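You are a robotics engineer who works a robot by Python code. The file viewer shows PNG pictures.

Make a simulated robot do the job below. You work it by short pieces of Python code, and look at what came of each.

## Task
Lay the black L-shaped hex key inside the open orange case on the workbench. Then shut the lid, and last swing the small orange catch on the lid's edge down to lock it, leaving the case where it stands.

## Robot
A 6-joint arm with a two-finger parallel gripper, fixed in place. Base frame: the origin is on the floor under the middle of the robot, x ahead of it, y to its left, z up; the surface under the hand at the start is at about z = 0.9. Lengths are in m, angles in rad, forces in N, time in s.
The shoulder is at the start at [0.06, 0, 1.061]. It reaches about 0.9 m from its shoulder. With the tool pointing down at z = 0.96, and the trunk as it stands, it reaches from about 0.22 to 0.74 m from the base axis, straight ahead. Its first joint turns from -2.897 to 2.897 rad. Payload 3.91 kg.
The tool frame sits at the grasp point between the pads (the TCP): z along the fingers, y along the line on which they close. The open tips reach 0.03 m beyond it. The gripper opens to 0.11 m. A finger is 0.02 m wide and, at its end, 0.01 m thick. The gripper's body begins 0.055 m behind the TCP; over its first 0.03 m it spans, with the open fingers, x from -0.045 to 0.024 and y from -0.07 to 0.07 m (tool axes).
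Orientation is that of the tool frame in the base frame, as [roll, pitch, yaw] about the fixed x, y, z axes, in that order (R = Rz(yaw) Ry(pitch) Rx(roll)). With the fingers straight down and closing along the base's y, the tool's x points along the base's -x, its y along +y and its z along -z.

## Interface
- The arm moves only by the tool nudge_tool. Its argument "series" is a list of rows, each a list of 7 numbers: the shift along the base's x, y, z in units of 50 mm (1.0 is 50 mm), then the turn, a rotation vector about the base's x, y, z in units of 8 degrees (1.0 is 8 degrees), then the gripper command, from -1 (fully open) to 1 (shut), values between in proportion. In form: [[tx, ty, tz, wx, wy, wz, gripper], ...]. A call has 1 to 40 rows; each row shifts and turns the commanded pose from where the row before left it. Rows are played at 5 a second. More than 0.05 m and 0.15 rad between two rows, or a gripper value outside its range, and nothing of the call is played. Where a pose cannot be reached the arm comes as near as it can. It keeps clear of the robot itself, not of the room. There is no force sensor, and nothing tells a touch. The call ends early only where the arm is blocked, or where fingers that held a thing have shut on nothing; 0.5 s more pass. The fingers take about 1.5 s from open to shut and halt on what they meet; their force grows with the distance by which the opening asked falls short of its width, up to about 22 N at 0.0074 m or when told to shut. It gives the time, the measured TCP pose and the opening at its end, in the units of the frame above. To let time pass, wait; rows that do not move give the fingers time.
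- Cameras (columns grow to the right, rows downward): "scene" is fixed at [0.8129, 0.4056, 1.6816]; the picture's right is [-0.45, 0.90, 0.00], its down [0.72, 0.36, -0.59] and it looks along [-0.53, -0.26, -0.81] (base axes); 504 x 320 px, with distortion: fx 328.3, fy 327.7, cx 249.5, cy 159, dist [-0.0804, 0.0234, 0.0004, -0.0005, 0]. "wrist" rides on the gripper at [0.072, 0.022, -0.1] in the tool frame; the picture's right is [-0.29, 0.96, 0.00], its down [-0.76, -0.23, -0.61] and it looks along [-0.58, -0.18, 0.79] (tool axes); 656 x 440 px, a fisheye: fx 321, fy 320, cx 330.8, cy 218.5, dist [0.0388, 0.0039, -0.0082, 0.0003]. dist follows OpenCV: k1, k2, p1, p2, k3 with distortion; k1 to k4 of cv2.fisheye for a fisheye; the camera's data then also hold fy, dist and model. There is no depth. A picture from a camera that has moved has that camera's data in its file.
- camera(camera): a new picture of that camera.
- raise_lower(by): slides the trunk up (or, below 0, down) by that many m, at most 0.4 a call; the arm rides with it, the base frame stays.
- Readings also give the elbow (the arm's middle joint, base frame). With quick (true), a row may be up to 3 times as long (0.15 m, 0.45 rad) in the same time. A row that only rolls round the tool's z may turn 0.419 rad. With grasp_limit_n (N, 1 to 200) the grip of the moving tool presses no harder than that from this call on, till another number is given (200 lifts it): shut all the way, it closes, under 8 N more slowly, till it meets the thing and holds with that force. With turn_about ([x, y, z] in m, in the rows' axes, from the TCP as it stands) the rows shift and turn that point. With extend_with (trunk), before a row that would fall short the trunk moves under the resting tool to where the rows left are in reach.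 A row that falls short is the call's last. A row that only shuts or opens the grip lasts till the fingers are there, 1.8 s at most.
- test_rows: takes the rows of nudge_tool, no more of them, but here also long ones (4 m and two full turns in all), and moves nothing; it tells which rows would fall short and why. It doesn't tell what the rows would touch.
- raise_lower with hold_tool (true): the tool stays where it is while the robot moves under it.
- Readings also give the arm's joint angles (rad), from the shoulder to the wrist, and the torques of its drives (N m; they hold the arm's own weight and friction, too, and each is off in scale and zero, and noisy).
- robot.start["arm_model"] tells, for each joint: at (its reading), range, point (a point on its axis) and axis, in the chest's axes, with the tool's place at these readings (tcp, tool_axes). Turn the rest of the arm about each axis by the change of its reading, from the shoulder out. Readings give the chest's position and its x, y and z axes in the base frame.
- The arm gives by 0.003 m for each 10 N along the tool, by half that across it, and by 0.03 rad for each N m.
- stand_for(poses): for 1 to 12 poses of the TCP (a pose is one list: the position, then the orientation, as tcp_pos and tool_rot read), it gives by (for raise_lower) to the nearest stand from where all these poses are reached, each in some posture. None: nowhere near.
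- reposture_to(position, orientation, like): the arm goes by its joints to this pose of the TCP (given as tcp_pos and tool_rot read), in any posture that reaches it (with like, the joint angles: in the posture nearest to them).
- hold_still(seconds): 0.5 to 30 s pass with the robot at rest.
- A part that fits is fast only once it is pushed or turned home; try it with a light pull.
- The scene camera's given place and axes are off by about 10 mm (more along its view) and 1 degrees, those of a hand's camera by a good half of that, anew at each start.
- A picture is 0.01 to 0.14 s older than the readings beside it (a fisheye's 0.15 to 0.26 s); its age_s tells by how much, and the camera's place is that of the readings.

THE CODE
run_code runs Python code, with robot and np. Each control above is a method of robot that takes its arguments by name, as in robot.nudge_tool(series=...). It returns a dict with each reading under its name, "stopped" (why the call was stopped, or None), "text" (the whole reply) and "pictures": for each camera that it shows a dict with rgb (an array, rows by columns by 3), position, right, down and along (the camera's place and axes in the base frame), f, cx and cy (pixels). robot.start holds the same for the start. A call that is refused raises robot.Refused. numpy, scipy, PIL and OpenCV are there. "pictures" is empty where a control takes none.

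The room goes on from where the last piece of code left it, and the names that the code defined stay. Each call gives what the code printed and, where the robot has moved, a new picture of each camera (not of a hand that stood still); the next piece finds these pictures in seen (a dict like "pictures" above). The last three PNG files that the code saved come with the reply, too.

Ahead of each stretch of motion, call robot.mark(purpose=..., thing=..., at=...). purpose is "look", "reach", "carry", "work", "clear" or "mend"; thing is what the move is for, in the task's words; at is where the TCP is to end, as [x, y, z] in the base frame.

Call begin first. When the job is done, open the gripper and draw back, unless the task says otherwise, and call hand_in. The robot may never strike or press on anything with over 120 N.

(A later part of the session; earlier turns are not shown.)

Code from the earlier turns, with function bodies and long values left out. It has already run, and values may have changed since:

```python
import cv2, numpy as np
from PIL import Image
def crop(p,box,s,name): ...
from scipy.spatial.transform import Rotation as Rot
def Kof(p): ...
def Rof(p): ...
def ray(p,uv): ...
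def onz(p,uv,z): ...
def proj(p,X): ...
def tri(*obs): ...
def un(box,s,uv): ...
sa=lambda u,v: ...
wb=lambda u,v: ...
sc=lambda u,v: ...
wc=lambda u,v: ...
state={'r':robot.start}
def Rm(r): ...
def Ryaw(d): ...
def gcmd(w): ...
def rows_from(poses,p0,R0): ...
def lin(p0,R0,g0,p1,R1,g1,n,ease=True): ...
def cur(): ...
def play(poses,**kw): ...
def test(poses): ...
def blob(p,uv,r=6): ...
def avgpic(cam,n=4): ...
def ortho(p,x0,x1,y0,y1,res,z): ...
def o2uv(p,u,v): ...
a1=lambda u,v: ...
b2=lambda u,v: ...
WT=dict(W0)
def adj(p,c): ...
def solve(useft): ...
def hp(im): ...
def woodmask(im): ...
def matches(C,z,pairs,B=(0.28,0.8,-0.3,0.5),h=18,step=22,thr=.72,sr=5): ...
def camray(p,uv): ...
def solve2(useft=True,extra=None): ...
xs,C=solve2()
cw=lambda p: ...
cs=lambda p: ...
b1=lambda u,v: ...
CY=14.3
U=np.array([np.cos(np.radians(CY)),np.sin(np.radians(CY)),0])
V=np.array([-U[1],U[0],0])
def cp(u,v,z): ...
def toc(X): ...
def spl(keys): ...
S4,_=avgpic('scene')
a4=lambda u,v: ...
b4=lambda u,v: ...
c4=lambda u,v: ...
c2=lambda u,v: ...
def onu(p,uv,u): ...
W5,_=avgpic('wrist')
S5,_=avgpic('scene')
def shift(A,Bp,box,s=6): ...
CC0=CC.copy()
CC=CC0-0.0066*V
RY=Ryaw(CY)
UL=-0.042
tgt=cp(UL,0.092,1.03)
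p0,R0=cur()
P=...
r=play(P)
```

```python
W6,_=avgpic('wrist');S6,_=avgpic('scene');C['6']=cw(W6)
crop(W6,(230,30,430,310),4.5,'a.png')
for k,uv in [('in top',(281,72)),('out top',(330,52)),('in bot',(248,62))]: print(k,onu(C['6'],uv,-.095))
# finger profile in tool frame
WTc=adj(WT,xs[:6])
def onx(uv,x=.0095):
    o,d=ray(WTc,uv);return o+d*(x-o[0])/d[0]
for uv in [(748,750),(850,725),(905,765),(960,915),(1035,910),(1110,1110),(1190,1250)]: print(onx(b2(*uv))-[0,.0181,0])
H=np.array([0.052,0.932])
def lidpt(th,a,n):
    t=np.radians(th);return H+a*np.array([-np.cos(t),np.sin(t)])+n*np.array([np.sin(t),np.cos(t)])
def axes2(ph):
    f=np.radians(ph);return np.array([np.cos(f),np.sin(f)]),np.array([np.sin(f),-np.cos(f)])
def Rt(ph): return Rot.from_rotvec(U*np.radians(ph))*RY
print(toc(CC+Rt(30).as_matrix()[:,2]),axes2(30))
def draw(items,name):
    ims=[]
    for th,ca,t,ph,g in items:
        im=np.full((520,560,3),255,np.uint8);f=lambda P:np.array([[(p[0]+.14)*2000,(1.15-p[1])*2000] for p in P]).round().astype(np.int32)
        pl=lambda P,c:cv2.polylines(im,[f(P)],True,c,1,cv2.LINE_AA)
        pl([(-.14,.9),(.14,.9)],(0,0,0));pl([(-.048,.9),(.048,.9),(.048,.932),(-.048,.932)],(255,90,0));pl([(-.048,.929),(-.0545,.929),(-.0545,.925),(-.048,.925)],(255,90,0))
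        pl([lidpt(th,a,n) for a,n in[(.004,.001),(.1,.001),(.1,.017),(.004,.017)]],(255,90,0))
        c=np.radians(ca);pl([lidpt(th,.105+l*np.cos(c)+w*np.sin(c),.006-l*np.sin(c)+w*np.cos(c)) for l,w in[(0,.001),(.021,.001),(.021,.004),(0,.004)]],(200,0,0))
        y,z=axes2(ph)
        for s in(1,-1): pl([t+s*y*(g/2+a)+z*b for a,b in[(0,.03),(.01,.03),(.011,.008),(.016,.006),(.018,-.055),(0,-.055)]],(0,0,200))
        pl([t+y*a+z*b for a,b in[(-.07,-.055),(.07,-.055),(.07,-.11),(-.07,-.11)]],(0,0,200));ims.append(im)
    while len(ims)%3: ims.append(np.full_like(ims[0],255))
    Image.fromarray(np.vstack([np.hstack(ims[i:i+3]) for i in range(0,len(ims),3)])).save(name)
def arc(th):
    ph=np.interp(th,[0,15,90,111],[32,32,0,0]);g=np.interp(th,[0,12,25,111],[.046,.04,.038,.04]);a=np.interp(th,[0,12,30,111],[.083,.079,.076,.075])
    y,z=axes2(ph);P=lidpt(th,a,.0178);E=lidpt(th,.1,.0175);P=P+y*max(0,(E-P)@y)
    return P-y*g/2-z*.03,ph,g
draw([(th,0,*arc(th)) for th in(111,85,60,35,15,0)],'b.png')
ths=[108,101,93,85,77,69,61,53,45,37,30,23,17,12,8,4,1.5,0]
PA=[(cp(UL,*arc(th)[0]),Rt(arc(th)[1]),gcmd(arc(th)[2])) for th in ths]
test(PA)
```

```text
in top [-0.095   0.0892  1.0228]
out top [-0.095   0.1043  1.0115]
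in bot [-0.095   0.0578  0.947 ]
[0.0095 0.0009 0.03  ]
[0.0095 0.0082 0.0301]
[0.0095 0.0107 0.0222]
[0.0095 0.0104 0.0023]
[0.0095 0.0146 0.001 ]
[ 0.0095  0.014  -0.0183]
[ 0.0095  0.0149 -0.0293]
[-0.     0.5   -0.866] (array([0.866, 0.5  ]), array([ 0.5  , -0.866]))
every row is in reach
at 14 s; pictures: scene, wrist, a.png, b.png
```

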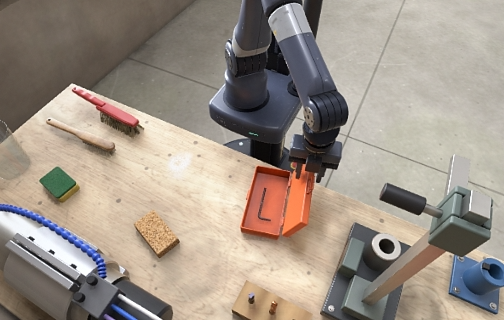

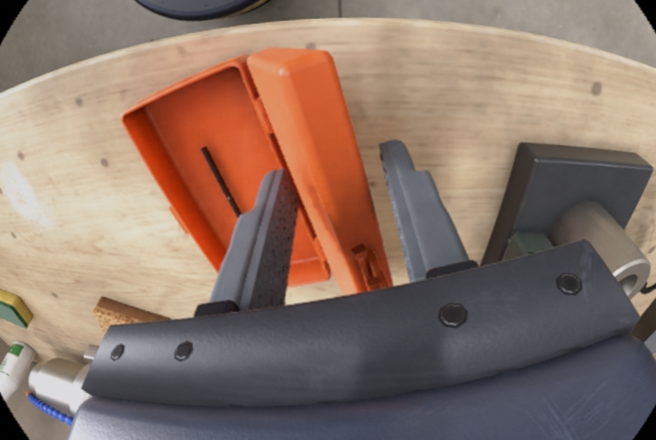

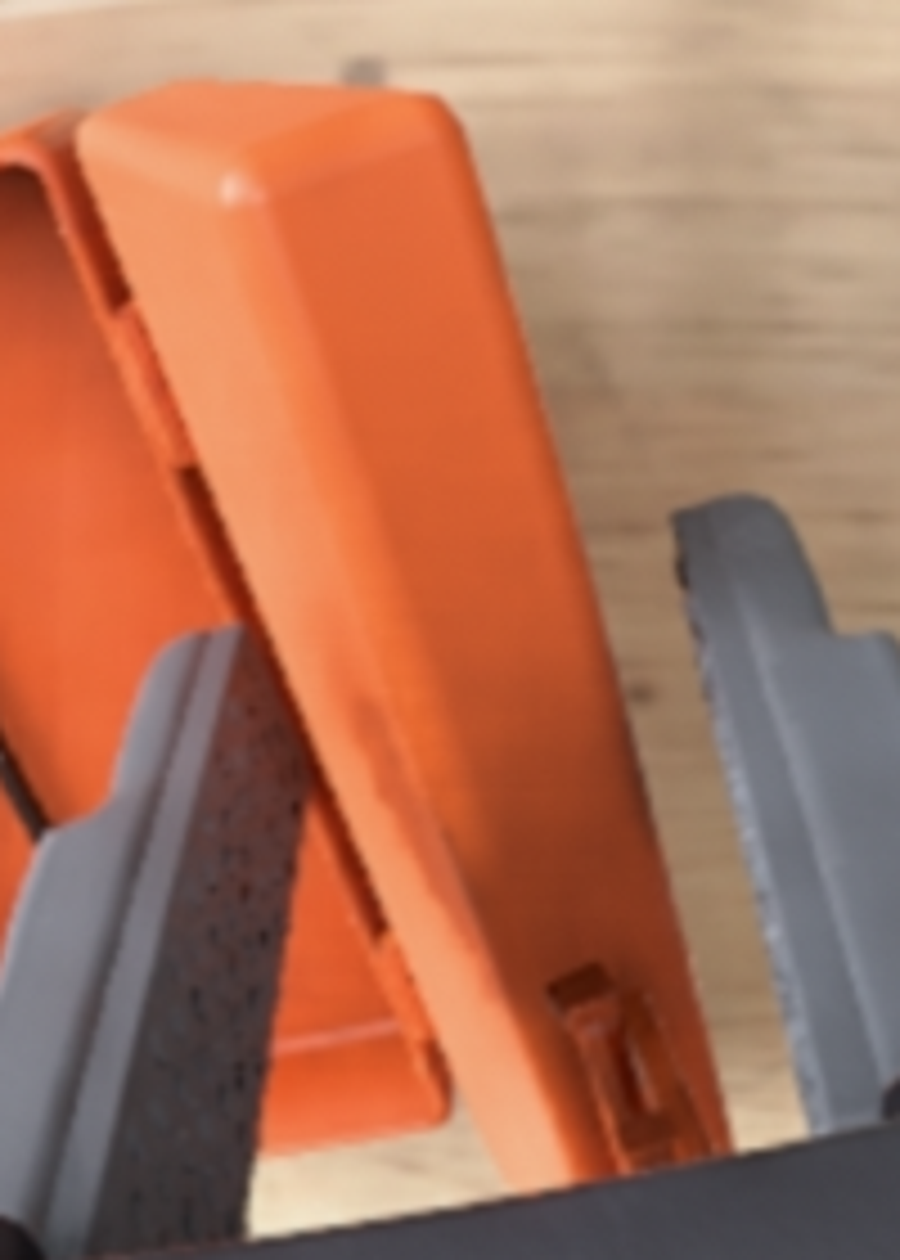

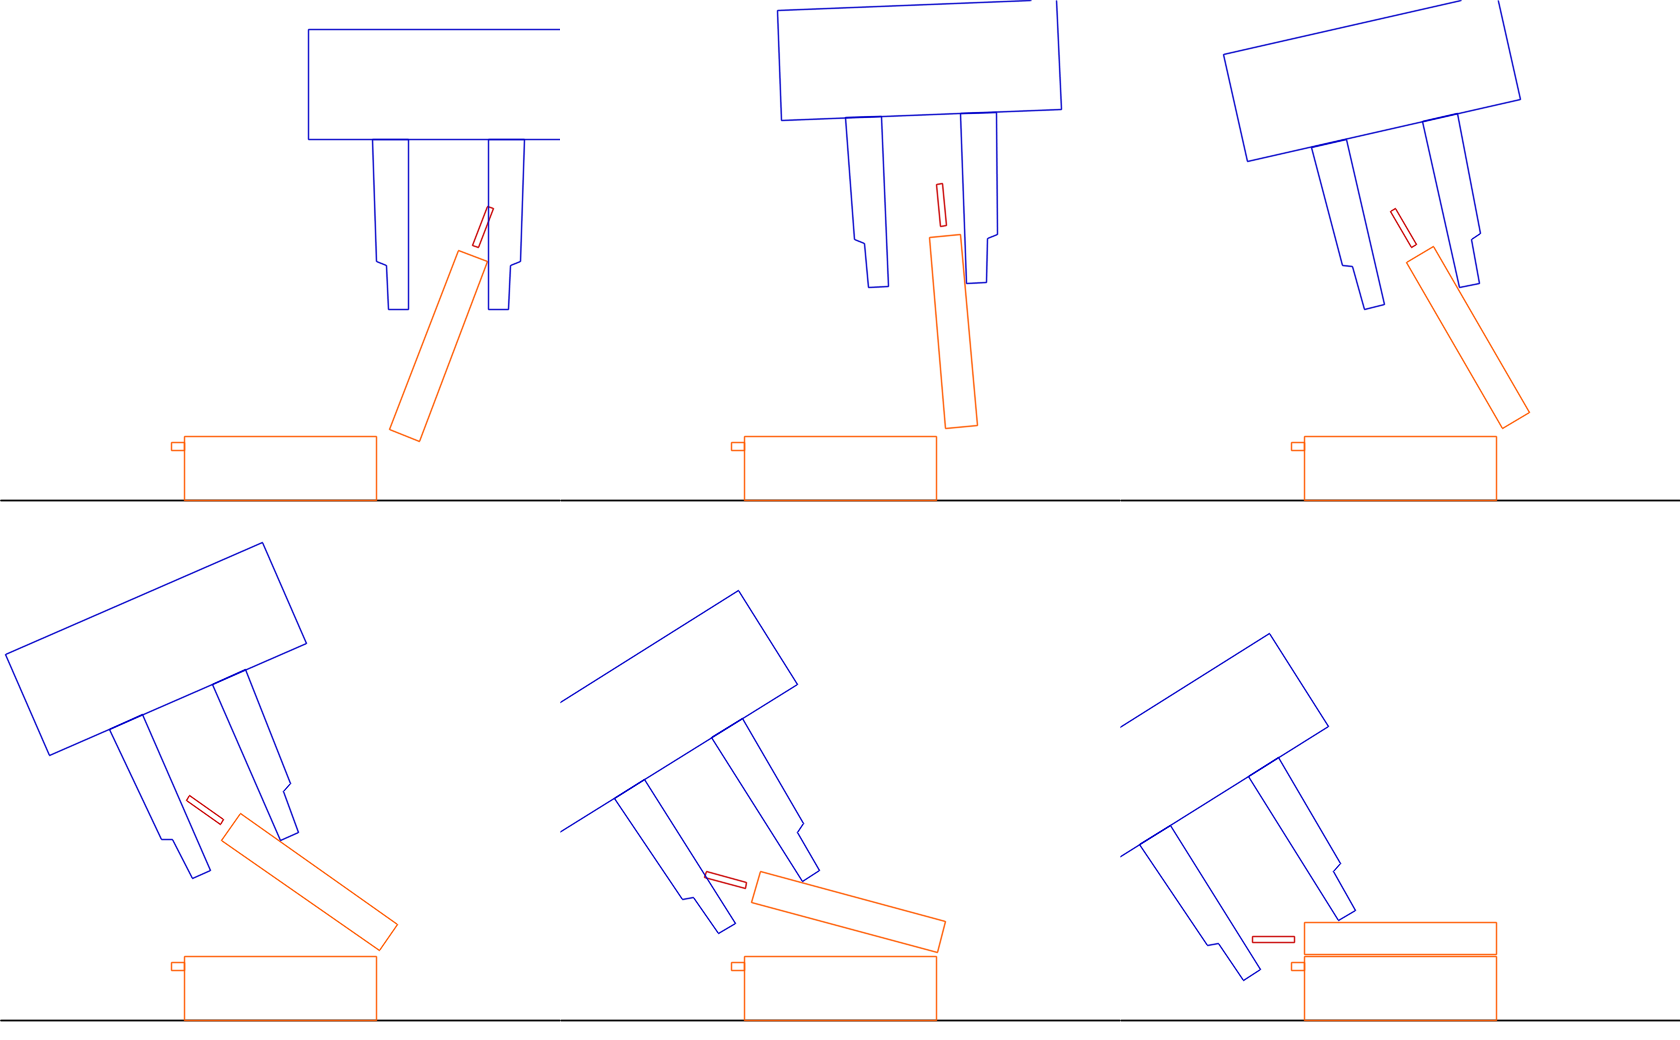

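```python
robot.mark(purpose='work',thing='lid of the orange case',at=[float(v) for v in PA[-1][0]])
ths=[111,106,100,93,85,77,69,61,53,45]
mk=lambda ths:[(cp(UL,*arc(th)[0]),Rt(arc(th)[1]),gcmd(arc(th)[2] if th<25 else .04)) for th in ths]
r=play(mk(ths));print(toc(r['tcp_pos']),arc(45))
```

```text
time_s: 16.9
tcp_pos: [0.3837, 0.2246, 1.0211]
tool_rot: [2.808, 0.0, -2.894]
finger_gap: 0.0403
joint angles: [-0.438, 0.361, 0.0, 1.744, 0.391, 1.007, -0.017]
joint torques: [-1.11, -11.06, -0.42, -8.26, 0.19, 0.01, 0.04]
elbow: [0.152, 0.0413, 1.4132]
joints allow a turn about the tool's z of: [2.967, -2.967]
trunk travel left (down, up): [-0.501, 0.089]
chest position: [0.0006, 0.0017, 1.0609]
chest axes: [[1.0, 0.0, -0.0004], [0.0, 1.0, -0.0008], [0.0004, 0.0008, 1.0]]
[-0.0417 -0.016   1.0211] (array([-0.0171,  1.0202]), np.float64(19.2), np.float64(0.03846511627906977))
at 17 s; pictures: scene, wrist
```

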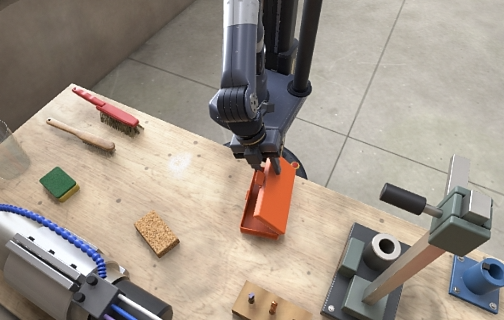

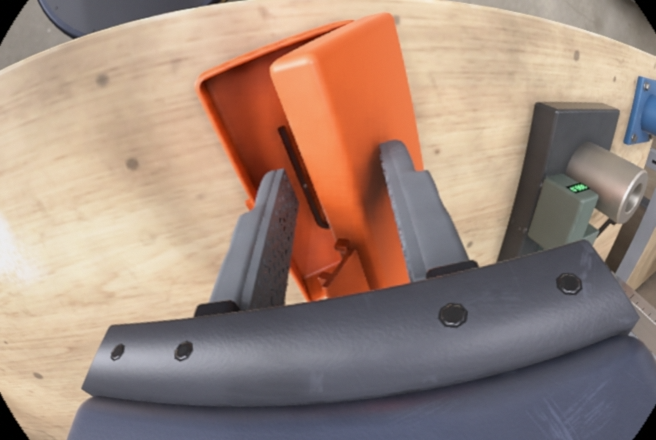

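```python
W7,_=avgpic('wrist');S7,_=avgpic('scene');C['7']=cw(W7)
def overlay(p,box,s,name,polys):
    im=np.array(Image.fromarray(p['rgb']).crop(box).resize((int((box[2]-box[0])*s),int((box[3]-box[1])*s)),Image.BICUBIC))
    for P,c in polys:
        uv=(proj(p,np.array(P))-box[:2]+.5)*s-.5;cv2.polylines(im,[uv.round().astype(np.int32)],False,c,1,cv2.LINE_AA)
    Image.fromarray(im).save(name)
def lidpoly(th,u): return [cp(u,*lidpt(th,a,n)) for a,n in[(.004,.001),(.1,.001),(.1,.017),(.004,.017),(.004,.001)]]
def catchpoly(th,ca,u): return [cp(u,*lidpt(th,.104+l*np.cos(np.radians(ca)),.006-l*np.sin(np.radians(ca)))) for l in(0,.022)]
overlay(C['7'],(180,0,440,310),4,'a.png',[(lidpoly(45,-.095),(0,255,0)),(lidpoly(45,-.02),(0,255,0)),(catchpoly(45,0,-.017),(0,255,255)),([cp(-.095,-.048,.932),cp(-.095,0,.932),cp(-.095,.048,.932)],(0,0,255))])
crop(W7,(285,225,385,310),11,'b.png');crop(S7,(220,120,340,250),8,'c.png')
print(shift(S5,S7,(236,224,250,238)),shift(S5,S7,(250,230,274,243)))
```

```text
(array([-0.75,  0.  ]), np.float32(0.9833419)) (array([2.375, 0.875]), np.float32(0.92664915))
at 17 s; pictures: a.png, b.png, c.png
```

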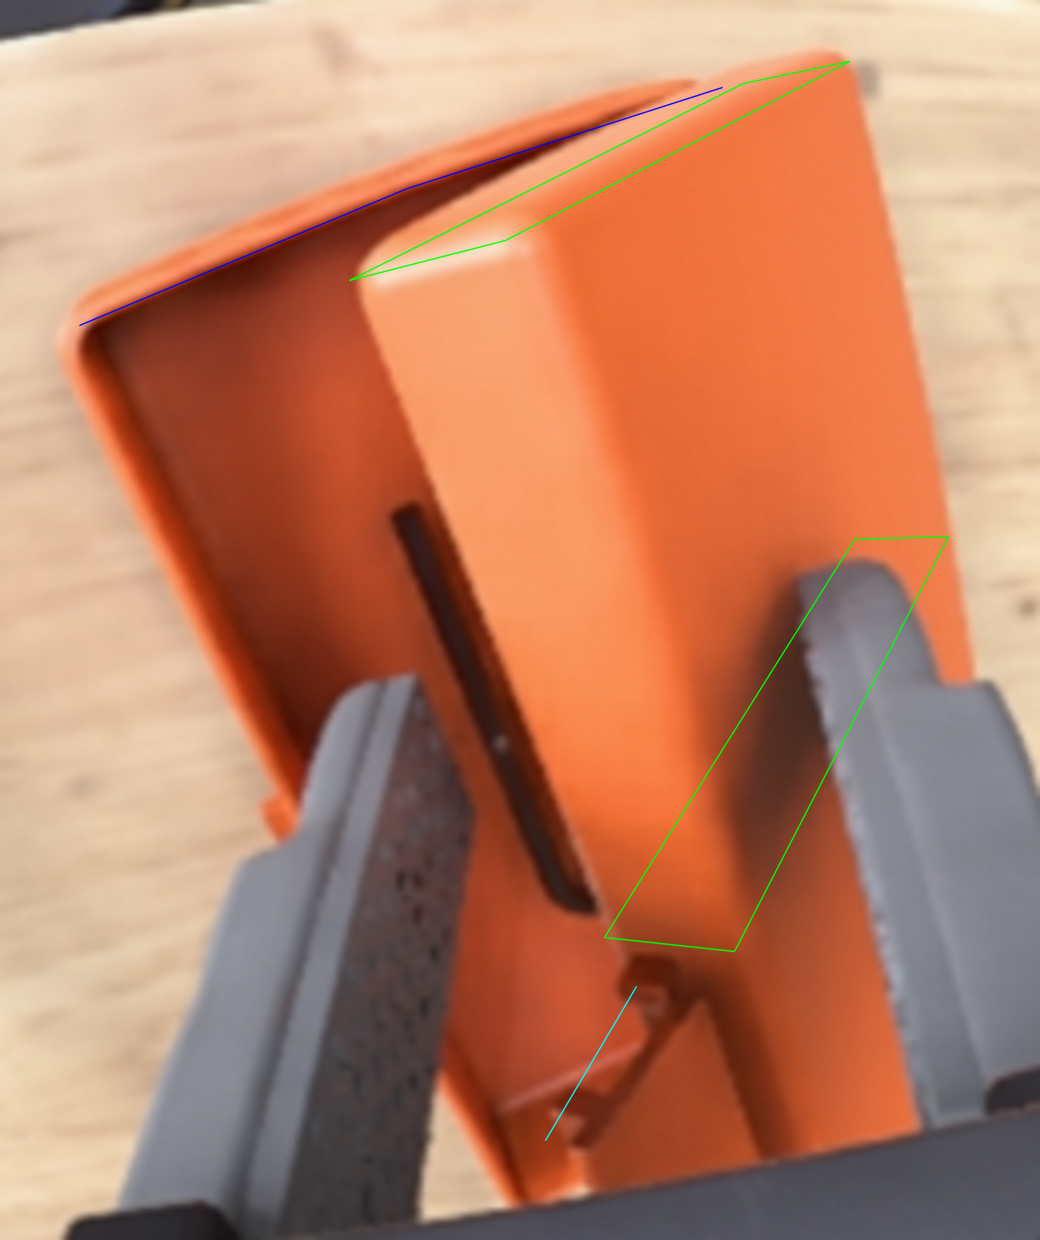

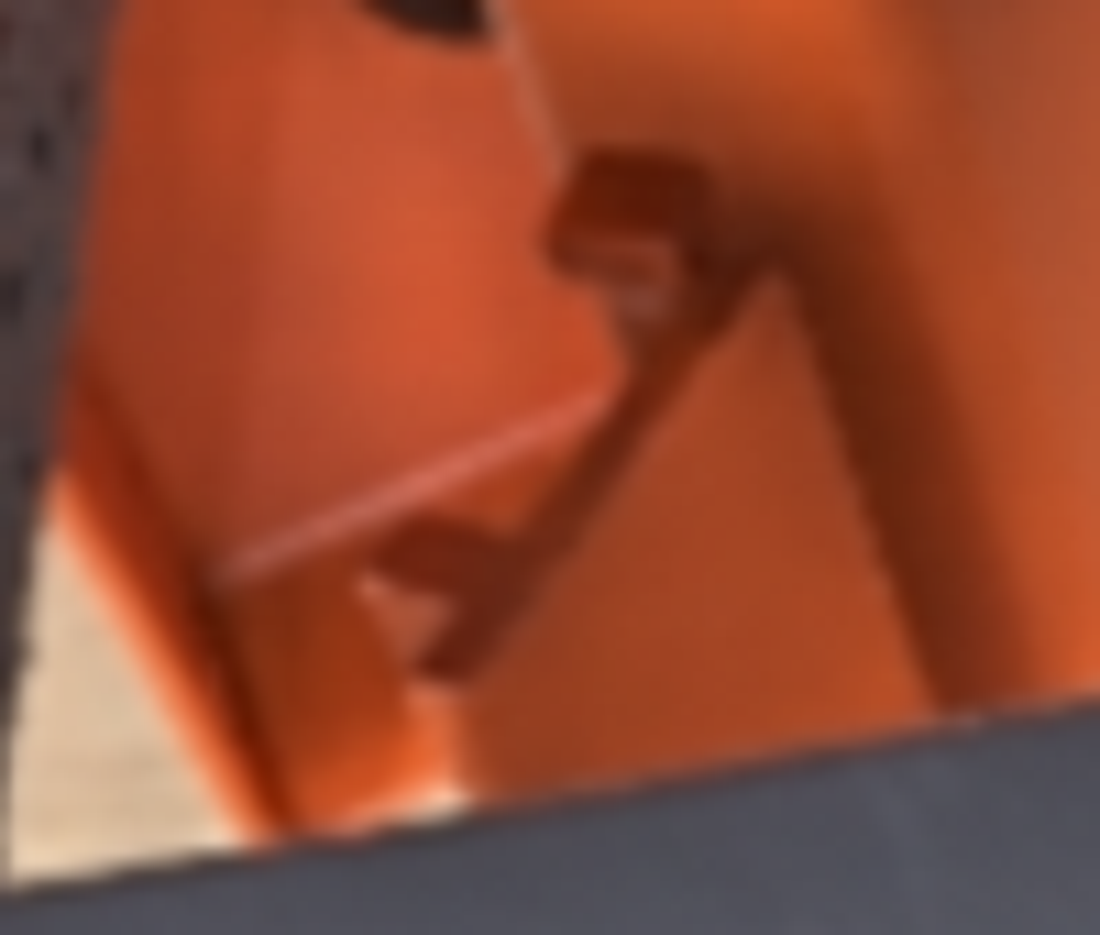

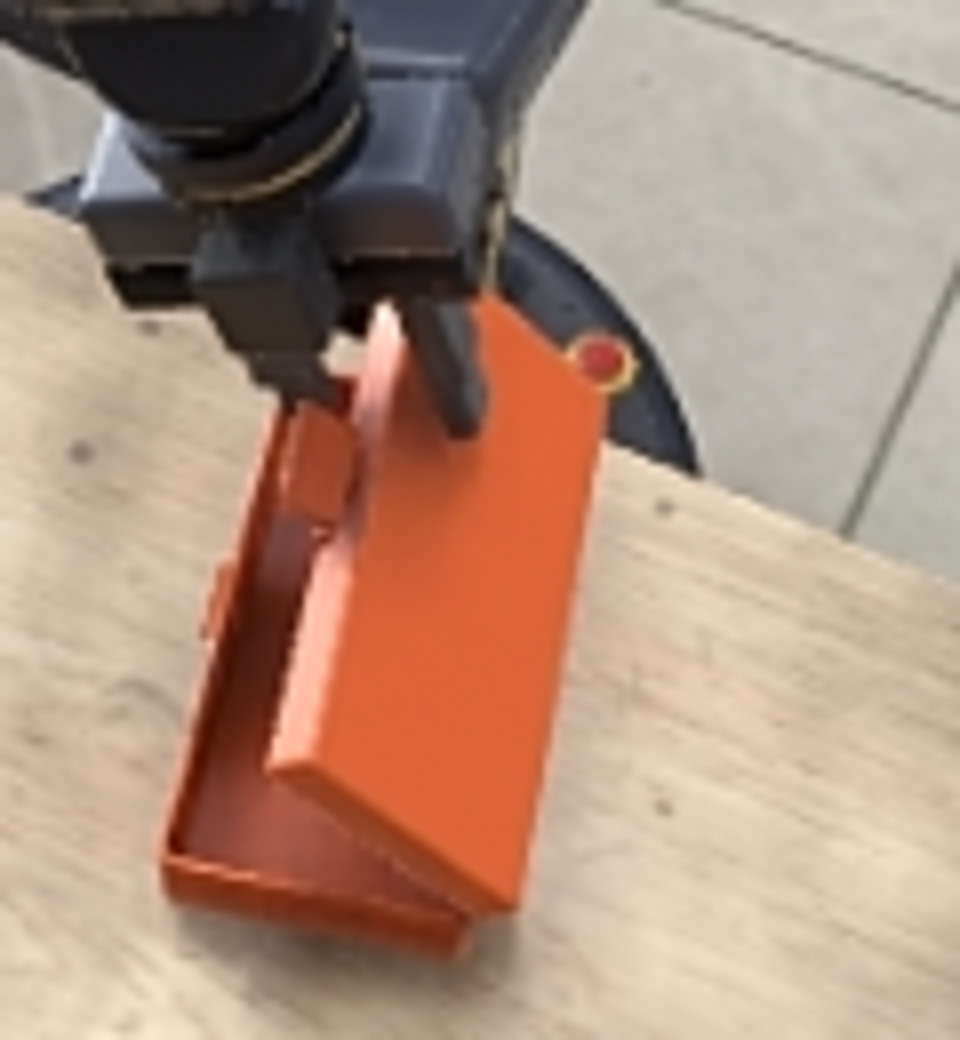

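```python
CC=CC-0.0012*V
def back_at(P,ph,g,u):
    y,z=axes2(ph);return (cp(u,*(np.array(P)-y*g/2-z*.03)),Rt(ph),gcmd(g))
P=[back_at(lidpt(th,np.interp(th,[0,45],[.078,.0755]),np.interp(th,[0,10],[.0168,.0178])),20,.04,UL) for th in(40,33,26,19,13,8,4,1.5,0)]
robot.mark(purpose='work',thing='lid of the orange case',at=[float(v) for v in P[-1][0]])
def tips(r=None):
    r=r or state['r'];R=Rm(r).as_matrix();g=r['finger_gap'];return [toc(np.array(r['tcp_pos'])+R@[0,s*g/2,.03]) for s in(-1,1)]
r=play(P);print(tips())
```

```text
time_s: 19.0
tcp_pos: [0.3936, 0.1845, 0.9738]
tool_rot: [2.788, 0.005, -2.891]
finger_gap: 0.0407
joint angles: [-0.318, 0.443, 0.0, 1.82, 0.459, 0.901, -0.223]
joint torques: [-0.11, -8.68, -0.31, -4.92, -0.17, -0.24, -0.06]
elbow: [0.1802, 0.0384, 1.4033]
joints allow a turn about the tool's z of: [3.142, -2.793]
trunk travel left (down, up): [-0.501, 0.089]
chest position: [0.0004, 0.0016, 1.0611]
chest axes: [[1.0, 0.0, -0.0002], [0.0, 1.0, -0.0007], [0.0002, 0.0007, 1.0]]
[array([-0.0418, -0.0648,  0.9386]), array([-0.0419, -0.0266,  0.9527])]
at 19 s; pictures: scene, wrist
```

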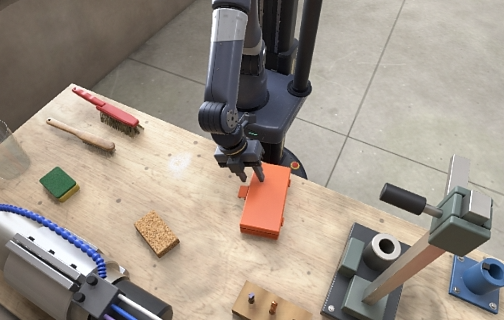

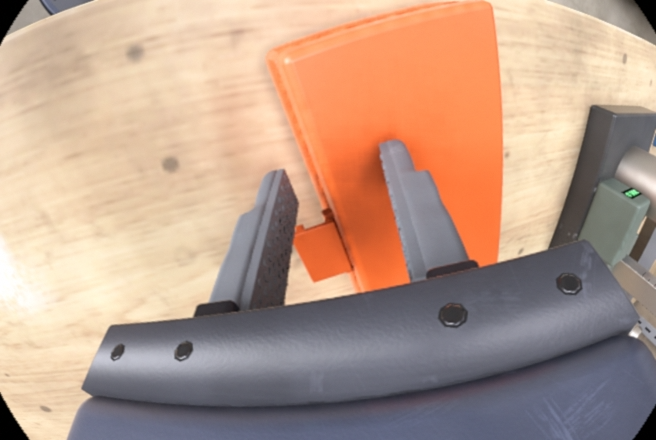

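```python
W8,_=avgpic('wrist');S8,_=avgpic('scene');C['8']=cw(W8);r8=state['r']
crop(W8,(250,0,510,300),4.2,'a.png')
crop(W8,(280,195,380,295),11,'b.png');crop(S8,(225,160,305,245),12,'c.png')
print(shift(S7,S8,(236,228,250,238)))
```

```text
(array([-0.25 , -1.125]), np.float32(0.9487978))
at 19 s; pictures: a.png, b.png, c.png
```

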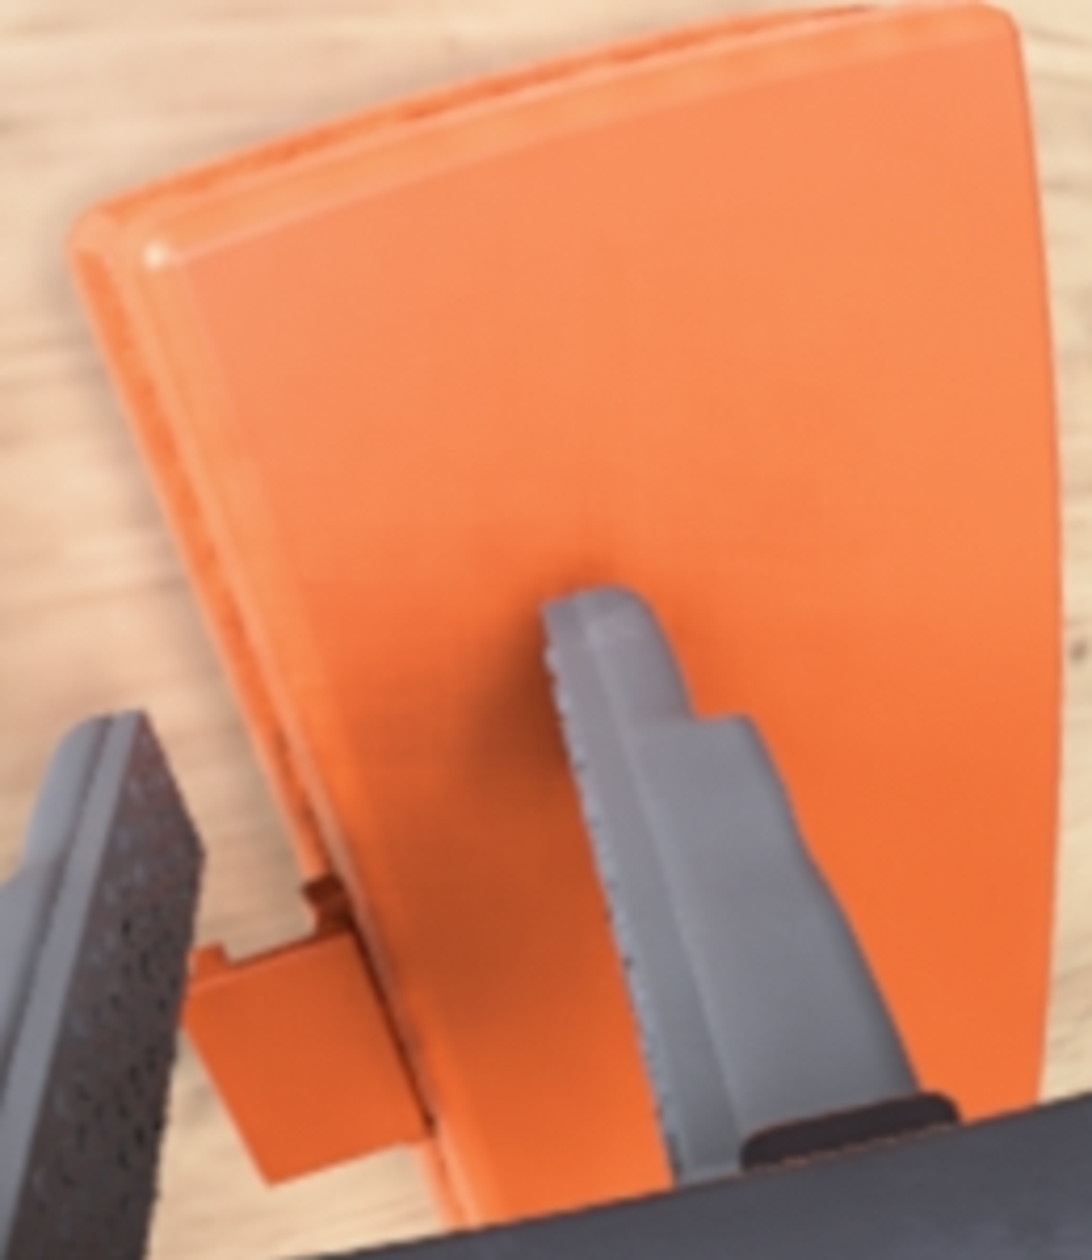

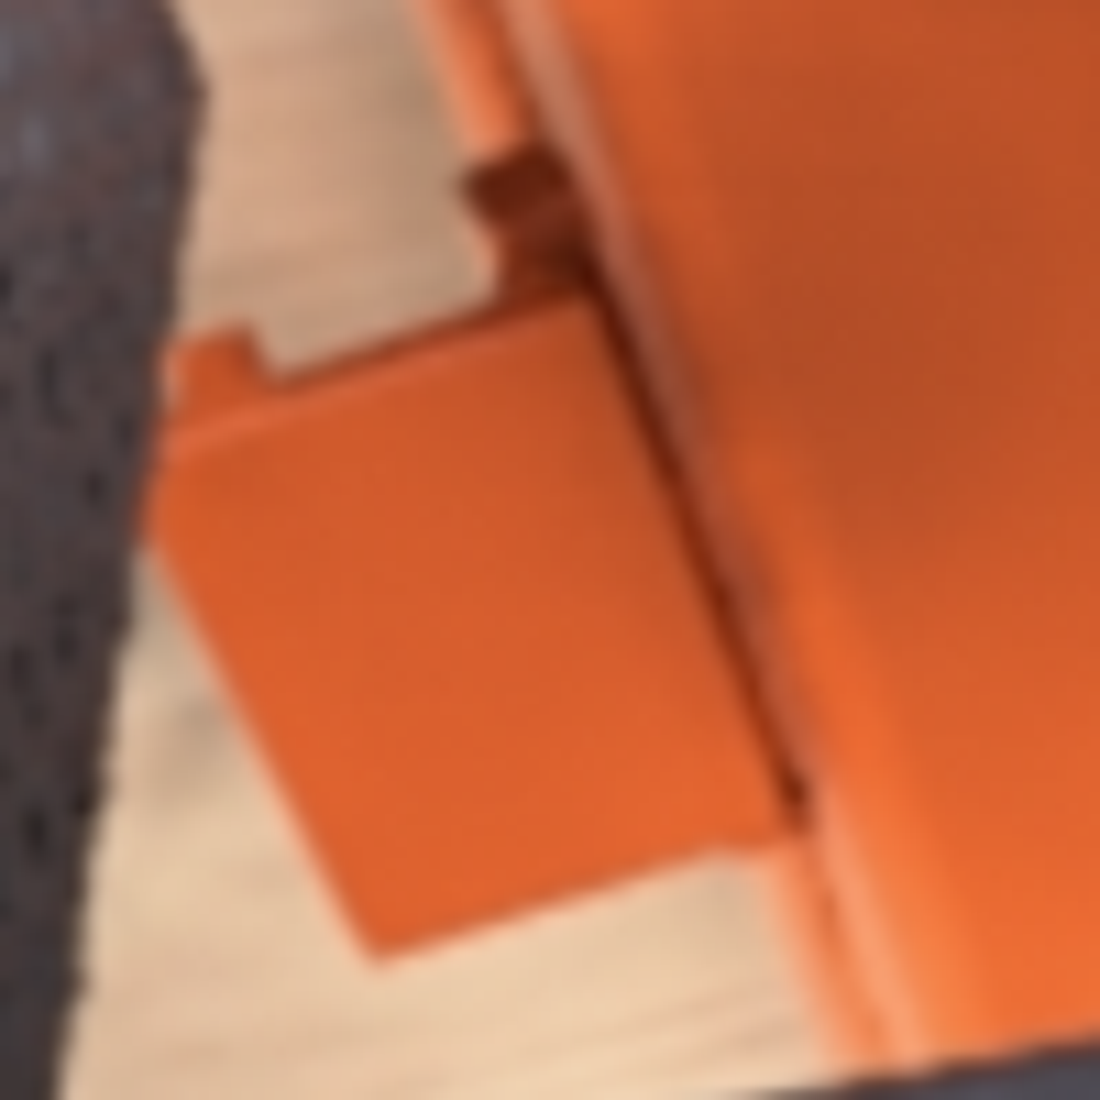

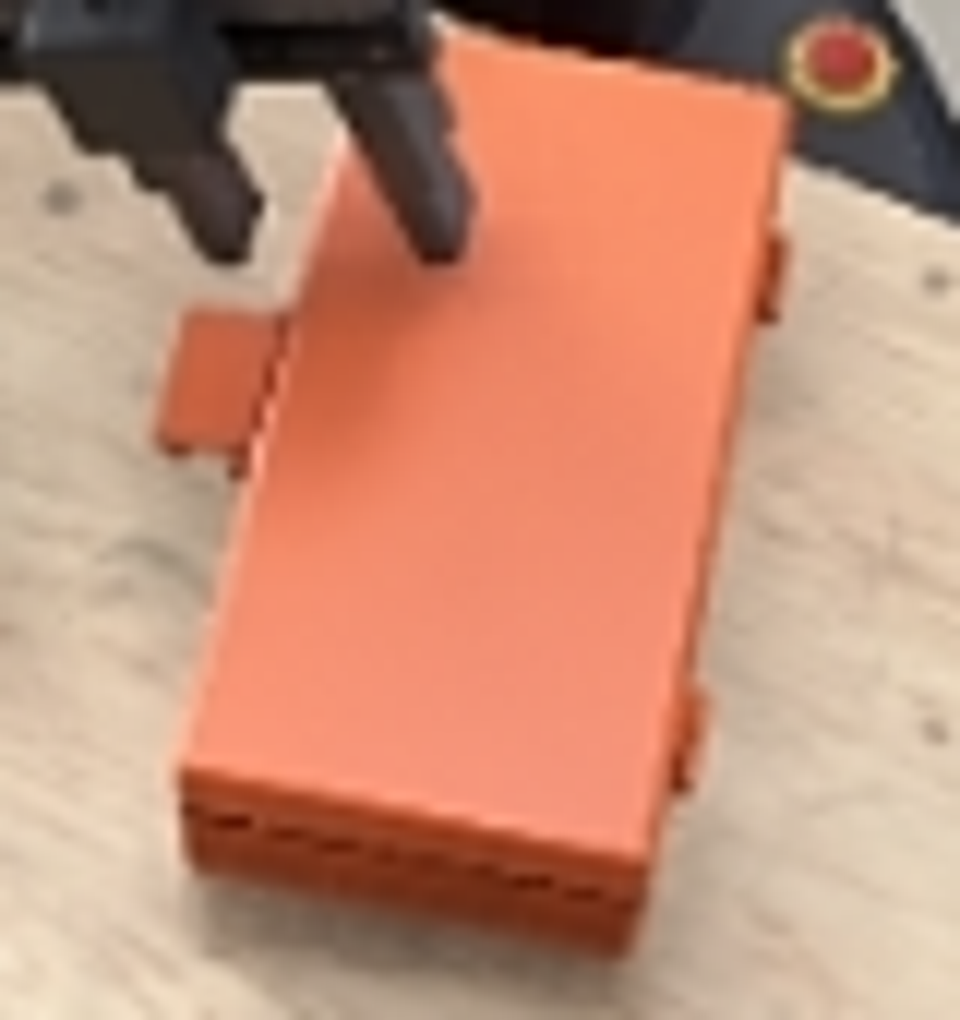

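```python
a8=lambda u,v: un((250,0),4.2,(u,v)); b8=lambda u,v: un((280,195),11,(u,v)); c8=lambda u,v: un((225,160),12,(u,v))
for k,v in {'catch tip far':[('8',b8(372,968)),('S',c8(152,440))],'root near':[('8',b8(582,297)),('S',c8(278,320))],'root far':[('8',b8(790,825)),('S',c8(248,455))],'lid NR':[('8',a8(1020,35)),('S',c8(790,100))],'lid NL':[('8',a8(160,260)),('S',c8(375,20))]}.items():
    X,e=tri(*[(C[n],uv) for n,uv in v]);print(k,toc(X),e)
for k,uv in {'root':b8(582,297),'top near tip':b8(165,445),'hook a':b8(245,325),'hook b':b8(175,350),'hook root':b8(275,378),'under root':b8(500,295)}.items(): print(k,onu(C['8'],uv,-.0165))
for k,uv in {'ear':b8(460,185),'ear2':b8(535,145),'ear3':b8(495,230),'ear4':b8(570,190)}.items(): print(k,onu(C['8'],uv,-.0205))
for uv in [a8(160,260),a8(320,720),a8(475,1220),a8(1025,100),a8(1058,700),a8(1040,1110)]: print(toc(onz(C['8'],uv,.950)))
for uv in [c8(178,768),c8(655,862),c8(792,98),c8(340,160)]: print(toc(onz(C['S'],uv,.950)))
print('finger in scene',toc(onz(C['S'],c8(418,262),.9527)),toc(onz(C['S'],c8(245,262),.9386)))
print('finger in wrist',toc(onz(C['8'],a8(541,607),.9527)),toc(onz(C['8'],a8(143,711),.9386)))
```

```text
catch tip far [ 0.0179 -0.0749  0.9401] [0.0003, 0.0003]
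root near [-0.0166 -0.0541  0.9425] [0.0004, 0.0004]
root far [ 0.0185 -0.0531  0.9431] [0.0001, 0.0001]
lid NR [-0.0939  0.0468  0.951 ] [0.0005, 0.0005]
lid NL [-0.0946 -0.0498  0.9517] [0.0002, 0.0002]
root [-0.0165 -0.0536  0.9422]
top near tip [-0.0165 -0.073   0.9392]
hook a [-0.0165 -0.0674  0.9334]
hook b [-0.0165 -0.0708  0.9329]
hook root [-0.0165 -0.0673  0.9381]
under root [-0.0165 -0.0567  0.9395]
ear [-0.0205 -0.0562  0.9362]
ear2 [-0.0205 -0.0523  0.9357]
ear3 [-0.0205 -0.0559  0.9404]
ear4 [-0.0205 -0.0522  0.9401]
[-0.0943 -0.0497  0.95  ]
[-0.0475 -0.0499  0.95  ]
[ 0.0305 -0.0521  0.95  ]
[-0.0862  0.0468  0.95  ]
[-0.0073  0.047   0.95  ]
[0.0768 0.0486 0.95  ]
[ 0.0962 -0.0493  0.95  ]
[0.0949 0.049  0.95  ]
[-0.0957  0.0474  0.95  ]
[-0.0562 -0.0493  0.95  ]
finger in scene [-0.0319 -0.0264  0.9527] [-0.032  -0.0657  0.9386]
finger in wrist [-0.0508 -0.0257  0.9527] [-0.0508 -0.065   0.9386]
at 19 s; pictures: none, as the robot has not moved
```

```python
def front_at(P,ph,g,u):
    y,z=axes2(ph);return (cp(u,*(np.array(P)+y*g/2-z*.03)),Rt(ph),g)
p0,R0=cur();UC=0.0005;G=.085;PH=21
k=[(0,p0,R0,.0405),(1,*front_at((-.0655,.948),20,.0405,UL)),(3,*front_at((-.069,.958),PH,.066,-.028)),(5,*front_at((-.069,.956),PH,G,-.003)),(6,*front_at((-.069,.951),PH,G,UC))]
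P1=spl(k)
P2=[(a,b,gcmd(c)) for a,b,c in [front_at(q,PH,G,UC) for q in[(-.069,.946),(-.069,.940),(-.069,.934),(-.068,.929),(-.0665,.925),(-.065,.922),(-.0648,.9185)]]]
draw([(0,ca,toc(p[0])[1:]+[.001,-.001],PH,G) for ca,p in zip((0,30,50,70),(P2[0],P2[2],P2[4],P2[6]))],'b.png')
robot.mark(purpose='reach',thing='small orange catch',at=[float(v) for v in P1[-1][0]])
r=play(P1);print(tips())
robot.mark(purpose='work',thing='small orange catch',at=[float(v) for v in P2[-1][0]])
r=play(P2);print(tips())
W9,_=avgpic('wrist');S9,_=avgpic('scene');C['9']=cw(W9)
crop(W9,(190,110,340,260),7,'a.png');crop(S9,(215,160,305,245),12,'c.png')
```

```text
time_s: 20.6
tcp_pos: [0.4307, 0.2107, 0.9912]
tool_rot: [2.777, -0.004, -2.894]
finger_gap: 0.0852
joint angles: [-0.346, 0.508, 0.0, 1.649, 0.435, 0.997, -0.145]
joint torques: [-0.58, -12.22, -0.63, -8.06, 0.32, -0.01, -0.03]
elbow: [0.1999, 0.0509, 1.3924]
joints allow a turn about the tool's z of: [3.142, -2.793]
trunk travel left (down, up): [-0.501, 0.089]
chest position: [0.0008, 0.0017, 1.0609]
chest axes: [[1.0, 0.0, -0.0006], [0.0, 1.0, -0.0008], [0.0006, 0.0008, 1.0]]
[array([ 0.0002, -0.069 ,  0.948 ]), array([0.0005, 0.0106, 0.9784])]
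time_s: 22.3
tcp_pos: [0.4307, 0.2141, 0.9626]
tool_rot: [2.769, 0.003, -2.889]
finger_gap: 0.0857
joint angles: [-0.351, 0.559, 0.0, 1.677, 0.471, 0.92, -0.194]
joint torques: [-0.63, -9.92, -0.42, -5.2, -0.16, -0.31, 0.05]
elbow: [0.2174, 0.0606, 1.3822]
joints allow a turn about the tool's z of: [3.142, -2.793]
trunk travel left (down, up): [-0.501, 0.089]
chest position: [0.0008, -0.0007, 1.0613]
chest axes: [[1.0, -0.0001, -0.0001], [0.0001, 1.0, -0.0004], [0.0001, 0.0004, 1.0]]
[array([ 0.0015, -0.0656,  0.9191]), array([0.0012, 0.0142, 0.9503])]
at 22 s; pictures: scene, wrist, b.png, a.png, c.png
```

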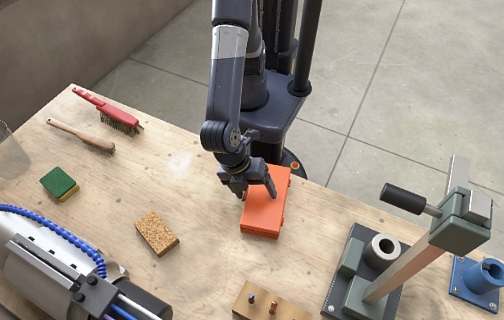

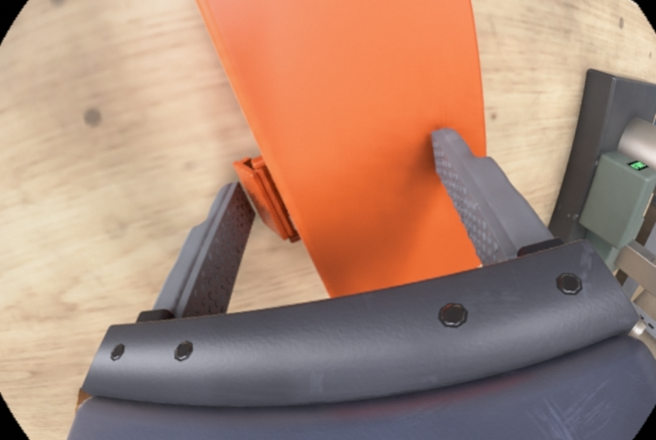

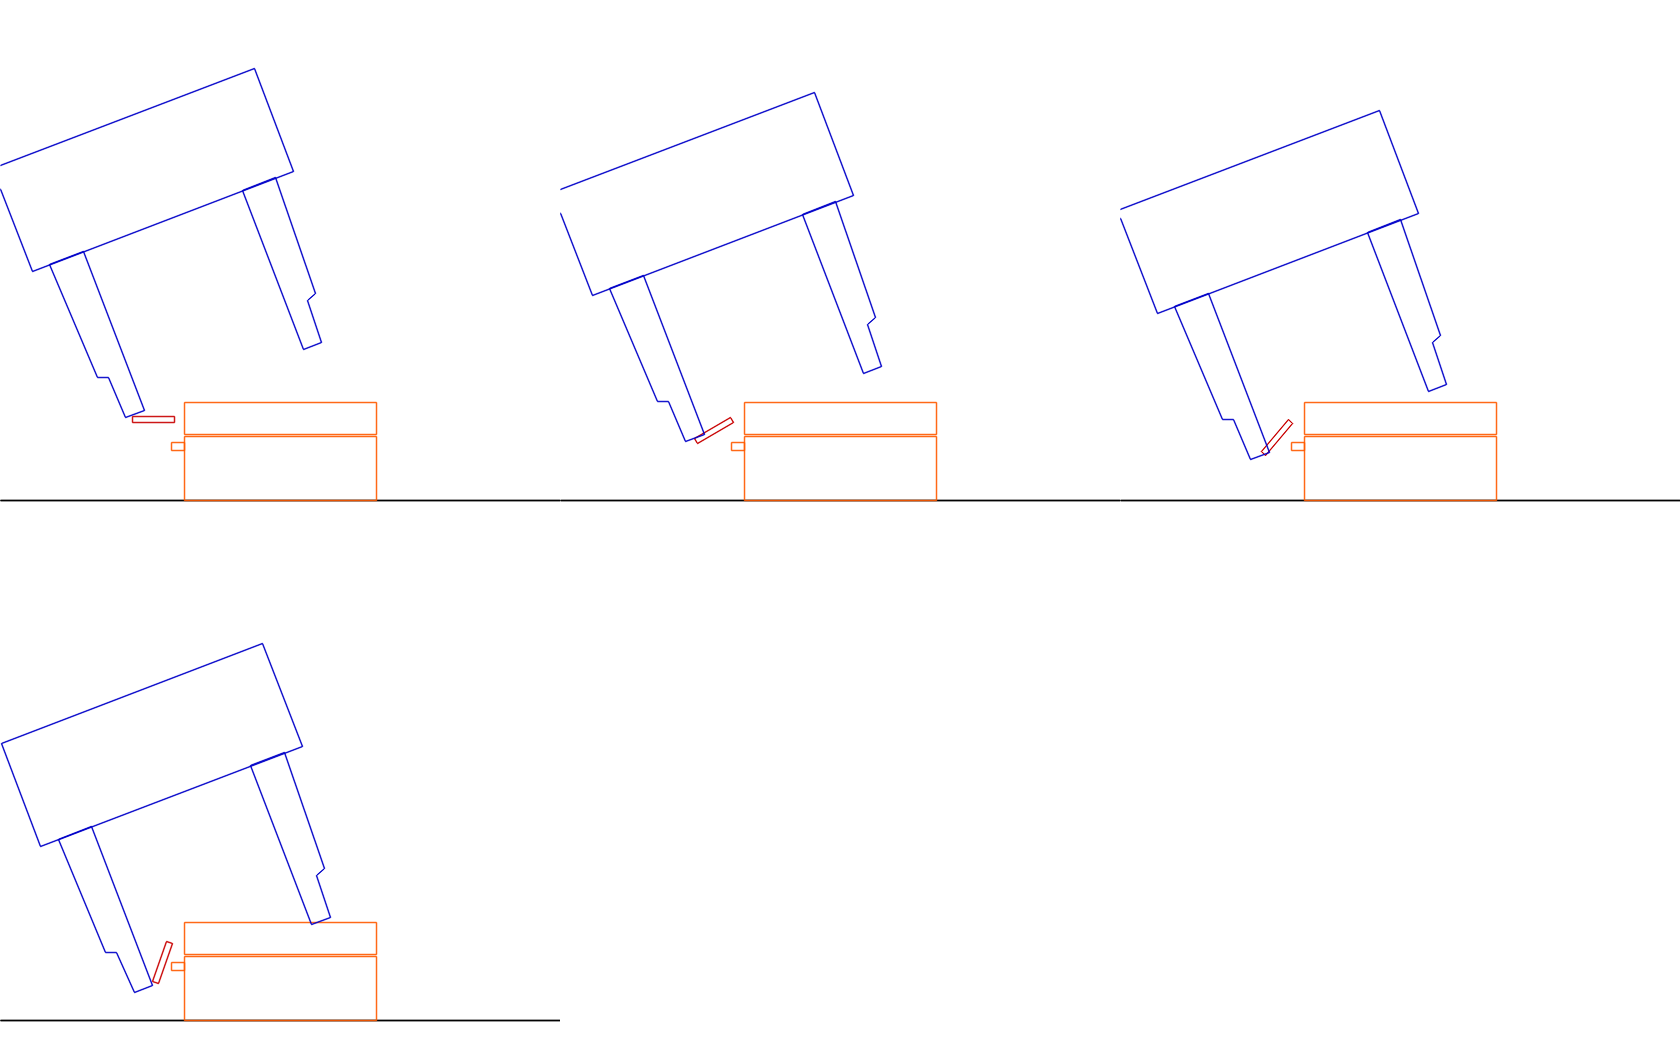

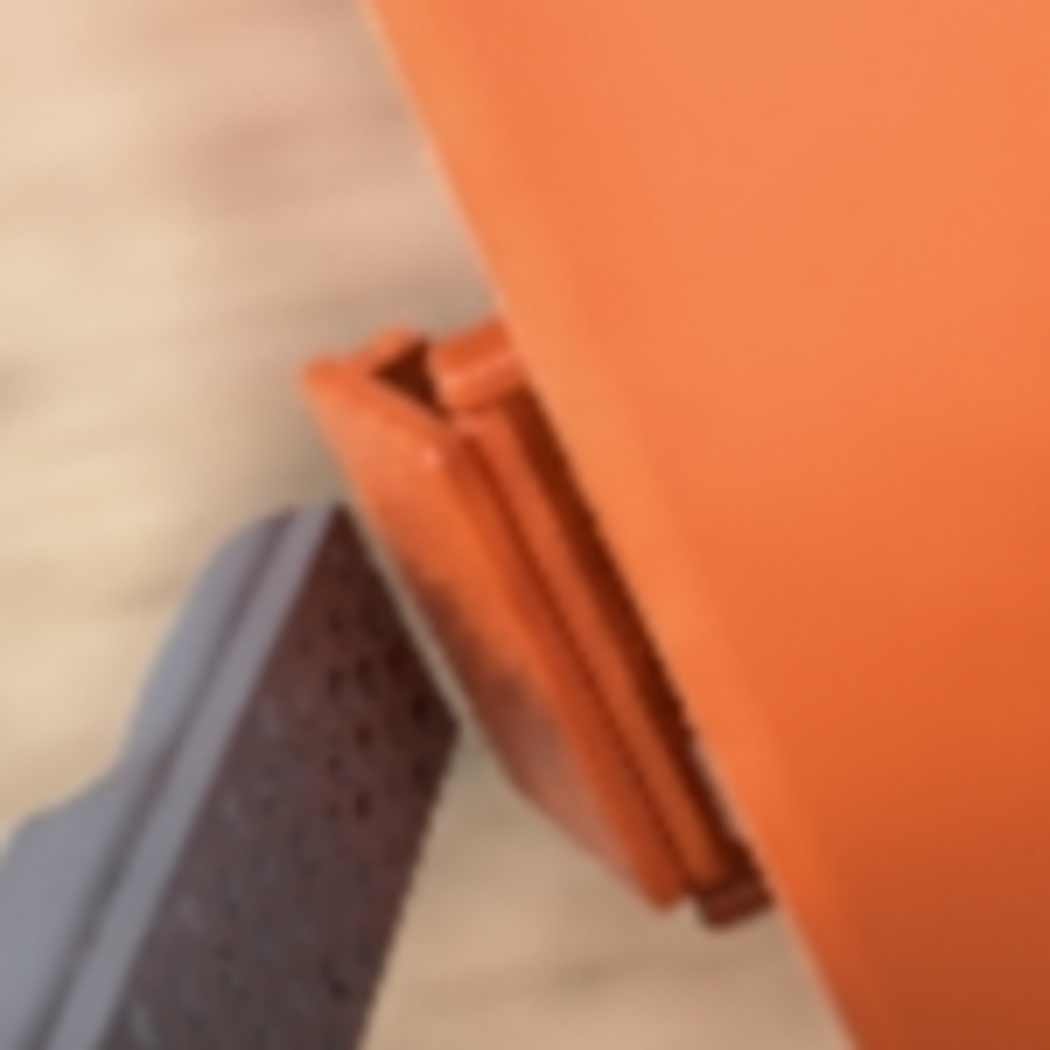

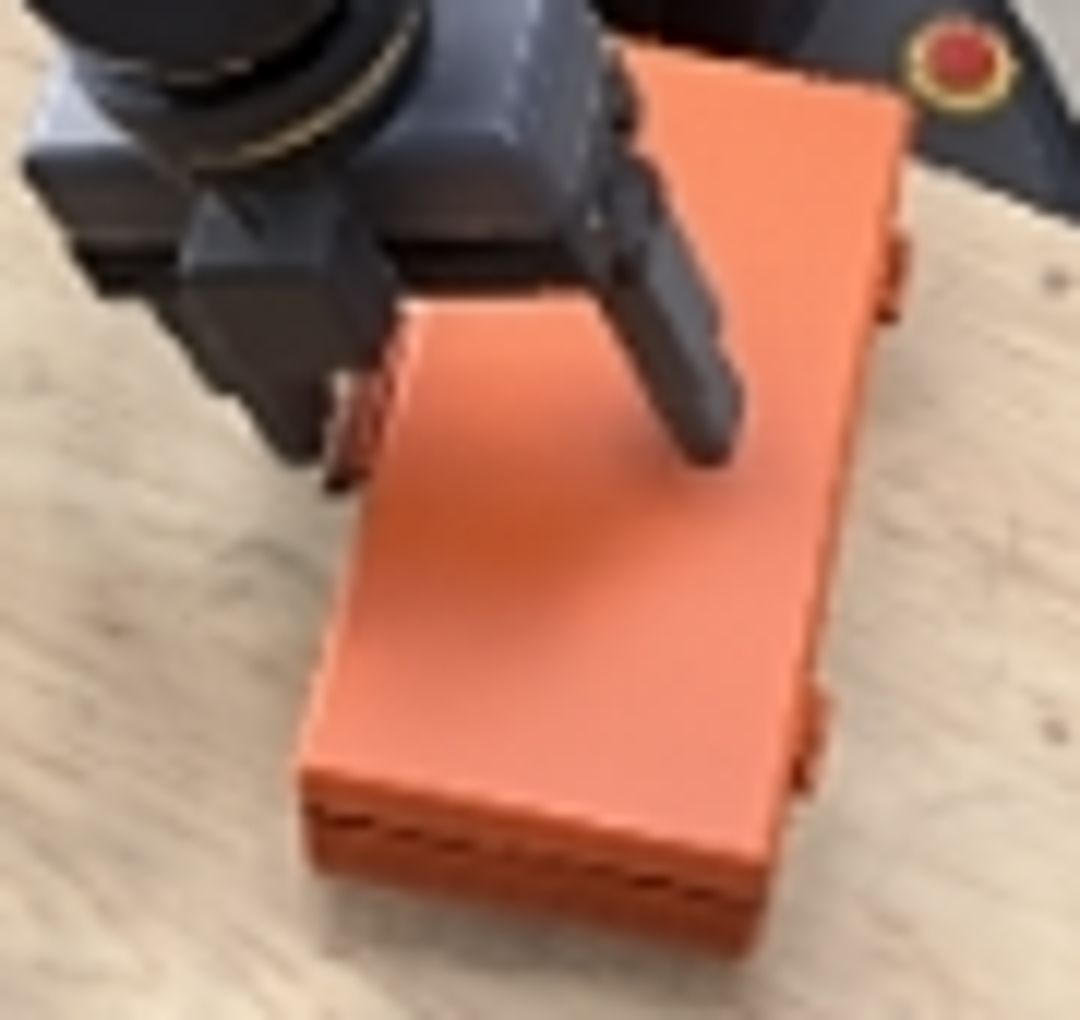

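```python
a9=lambda u,v: un((190,110),7,(u,v))
A=onu(C['9'],a9(300,375),-.0165);B_=onu(C['9'],a9(432,455),-.0165);print(A,B_,np.degrees(np.arctan2(B_[2]-A[2],B_[1]-A[1])))
p0,R0=cur();yt=R0.as_matrix()[:,1]
P=[(p0+yt*d/2-[0,0,.0007],R0,gcmd(G-d)) for d in(.0035,.007,.0105,.0105)]
robot.mark(purpose='work',thing='small orange catch',at=[float(v) for v in P[-1][0]])
r=play(P);print(tips())
W10,_=avgpic('wrist');S10,_=avgpic('scene');C['10']=cw(W10)
crop(W10,(190,110,340,260),7,'a.png');crop(S10,(215,160,305,245),12,'c.png');print(shift(S9,S10,(236,218,284,243)))
```

```text
[-0.0165 -0.0637  0.9218] [-0.0165 -0.0573  0.9425] 72.86673413797202
time_s: 23.2
tcp_pos: [0.4305, 0.2188, 0.9658]
tool_rot: [2.766, 0.002, -2.894]
finger_gap: 0.0774
joint angles: [-0.36, 0.557, 0.0, 1.672, 0.475, 0.923, -0.182]
joint torques: [-2.04, -8.7, -0.25, -3.37, 0.02, -0.13, 0.1]
elbow: [0.2148, 0.0579, 1.3855]
joints allow a turn about the tool's z of: [3.142, -2.793]
trunk travel left (down, up): [-0.501, 0.089]
chest position: [0.0009, -0.0008, 1.0611]
chest axes: [[1.0, -0.0002, -0.0003], [0.0002, 1.0, -0.0003], [0.0003, 0.0003, 1.0]]
[array([ 0.0023, -0.057 ,  0.9237]), array([0.0024, 0.015 , 0.9521])]
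(array([0.75, 0.5 ]), np.float32(0.99167955))
at 23 s; pictures: scene, wrist, a.png, c.png
```

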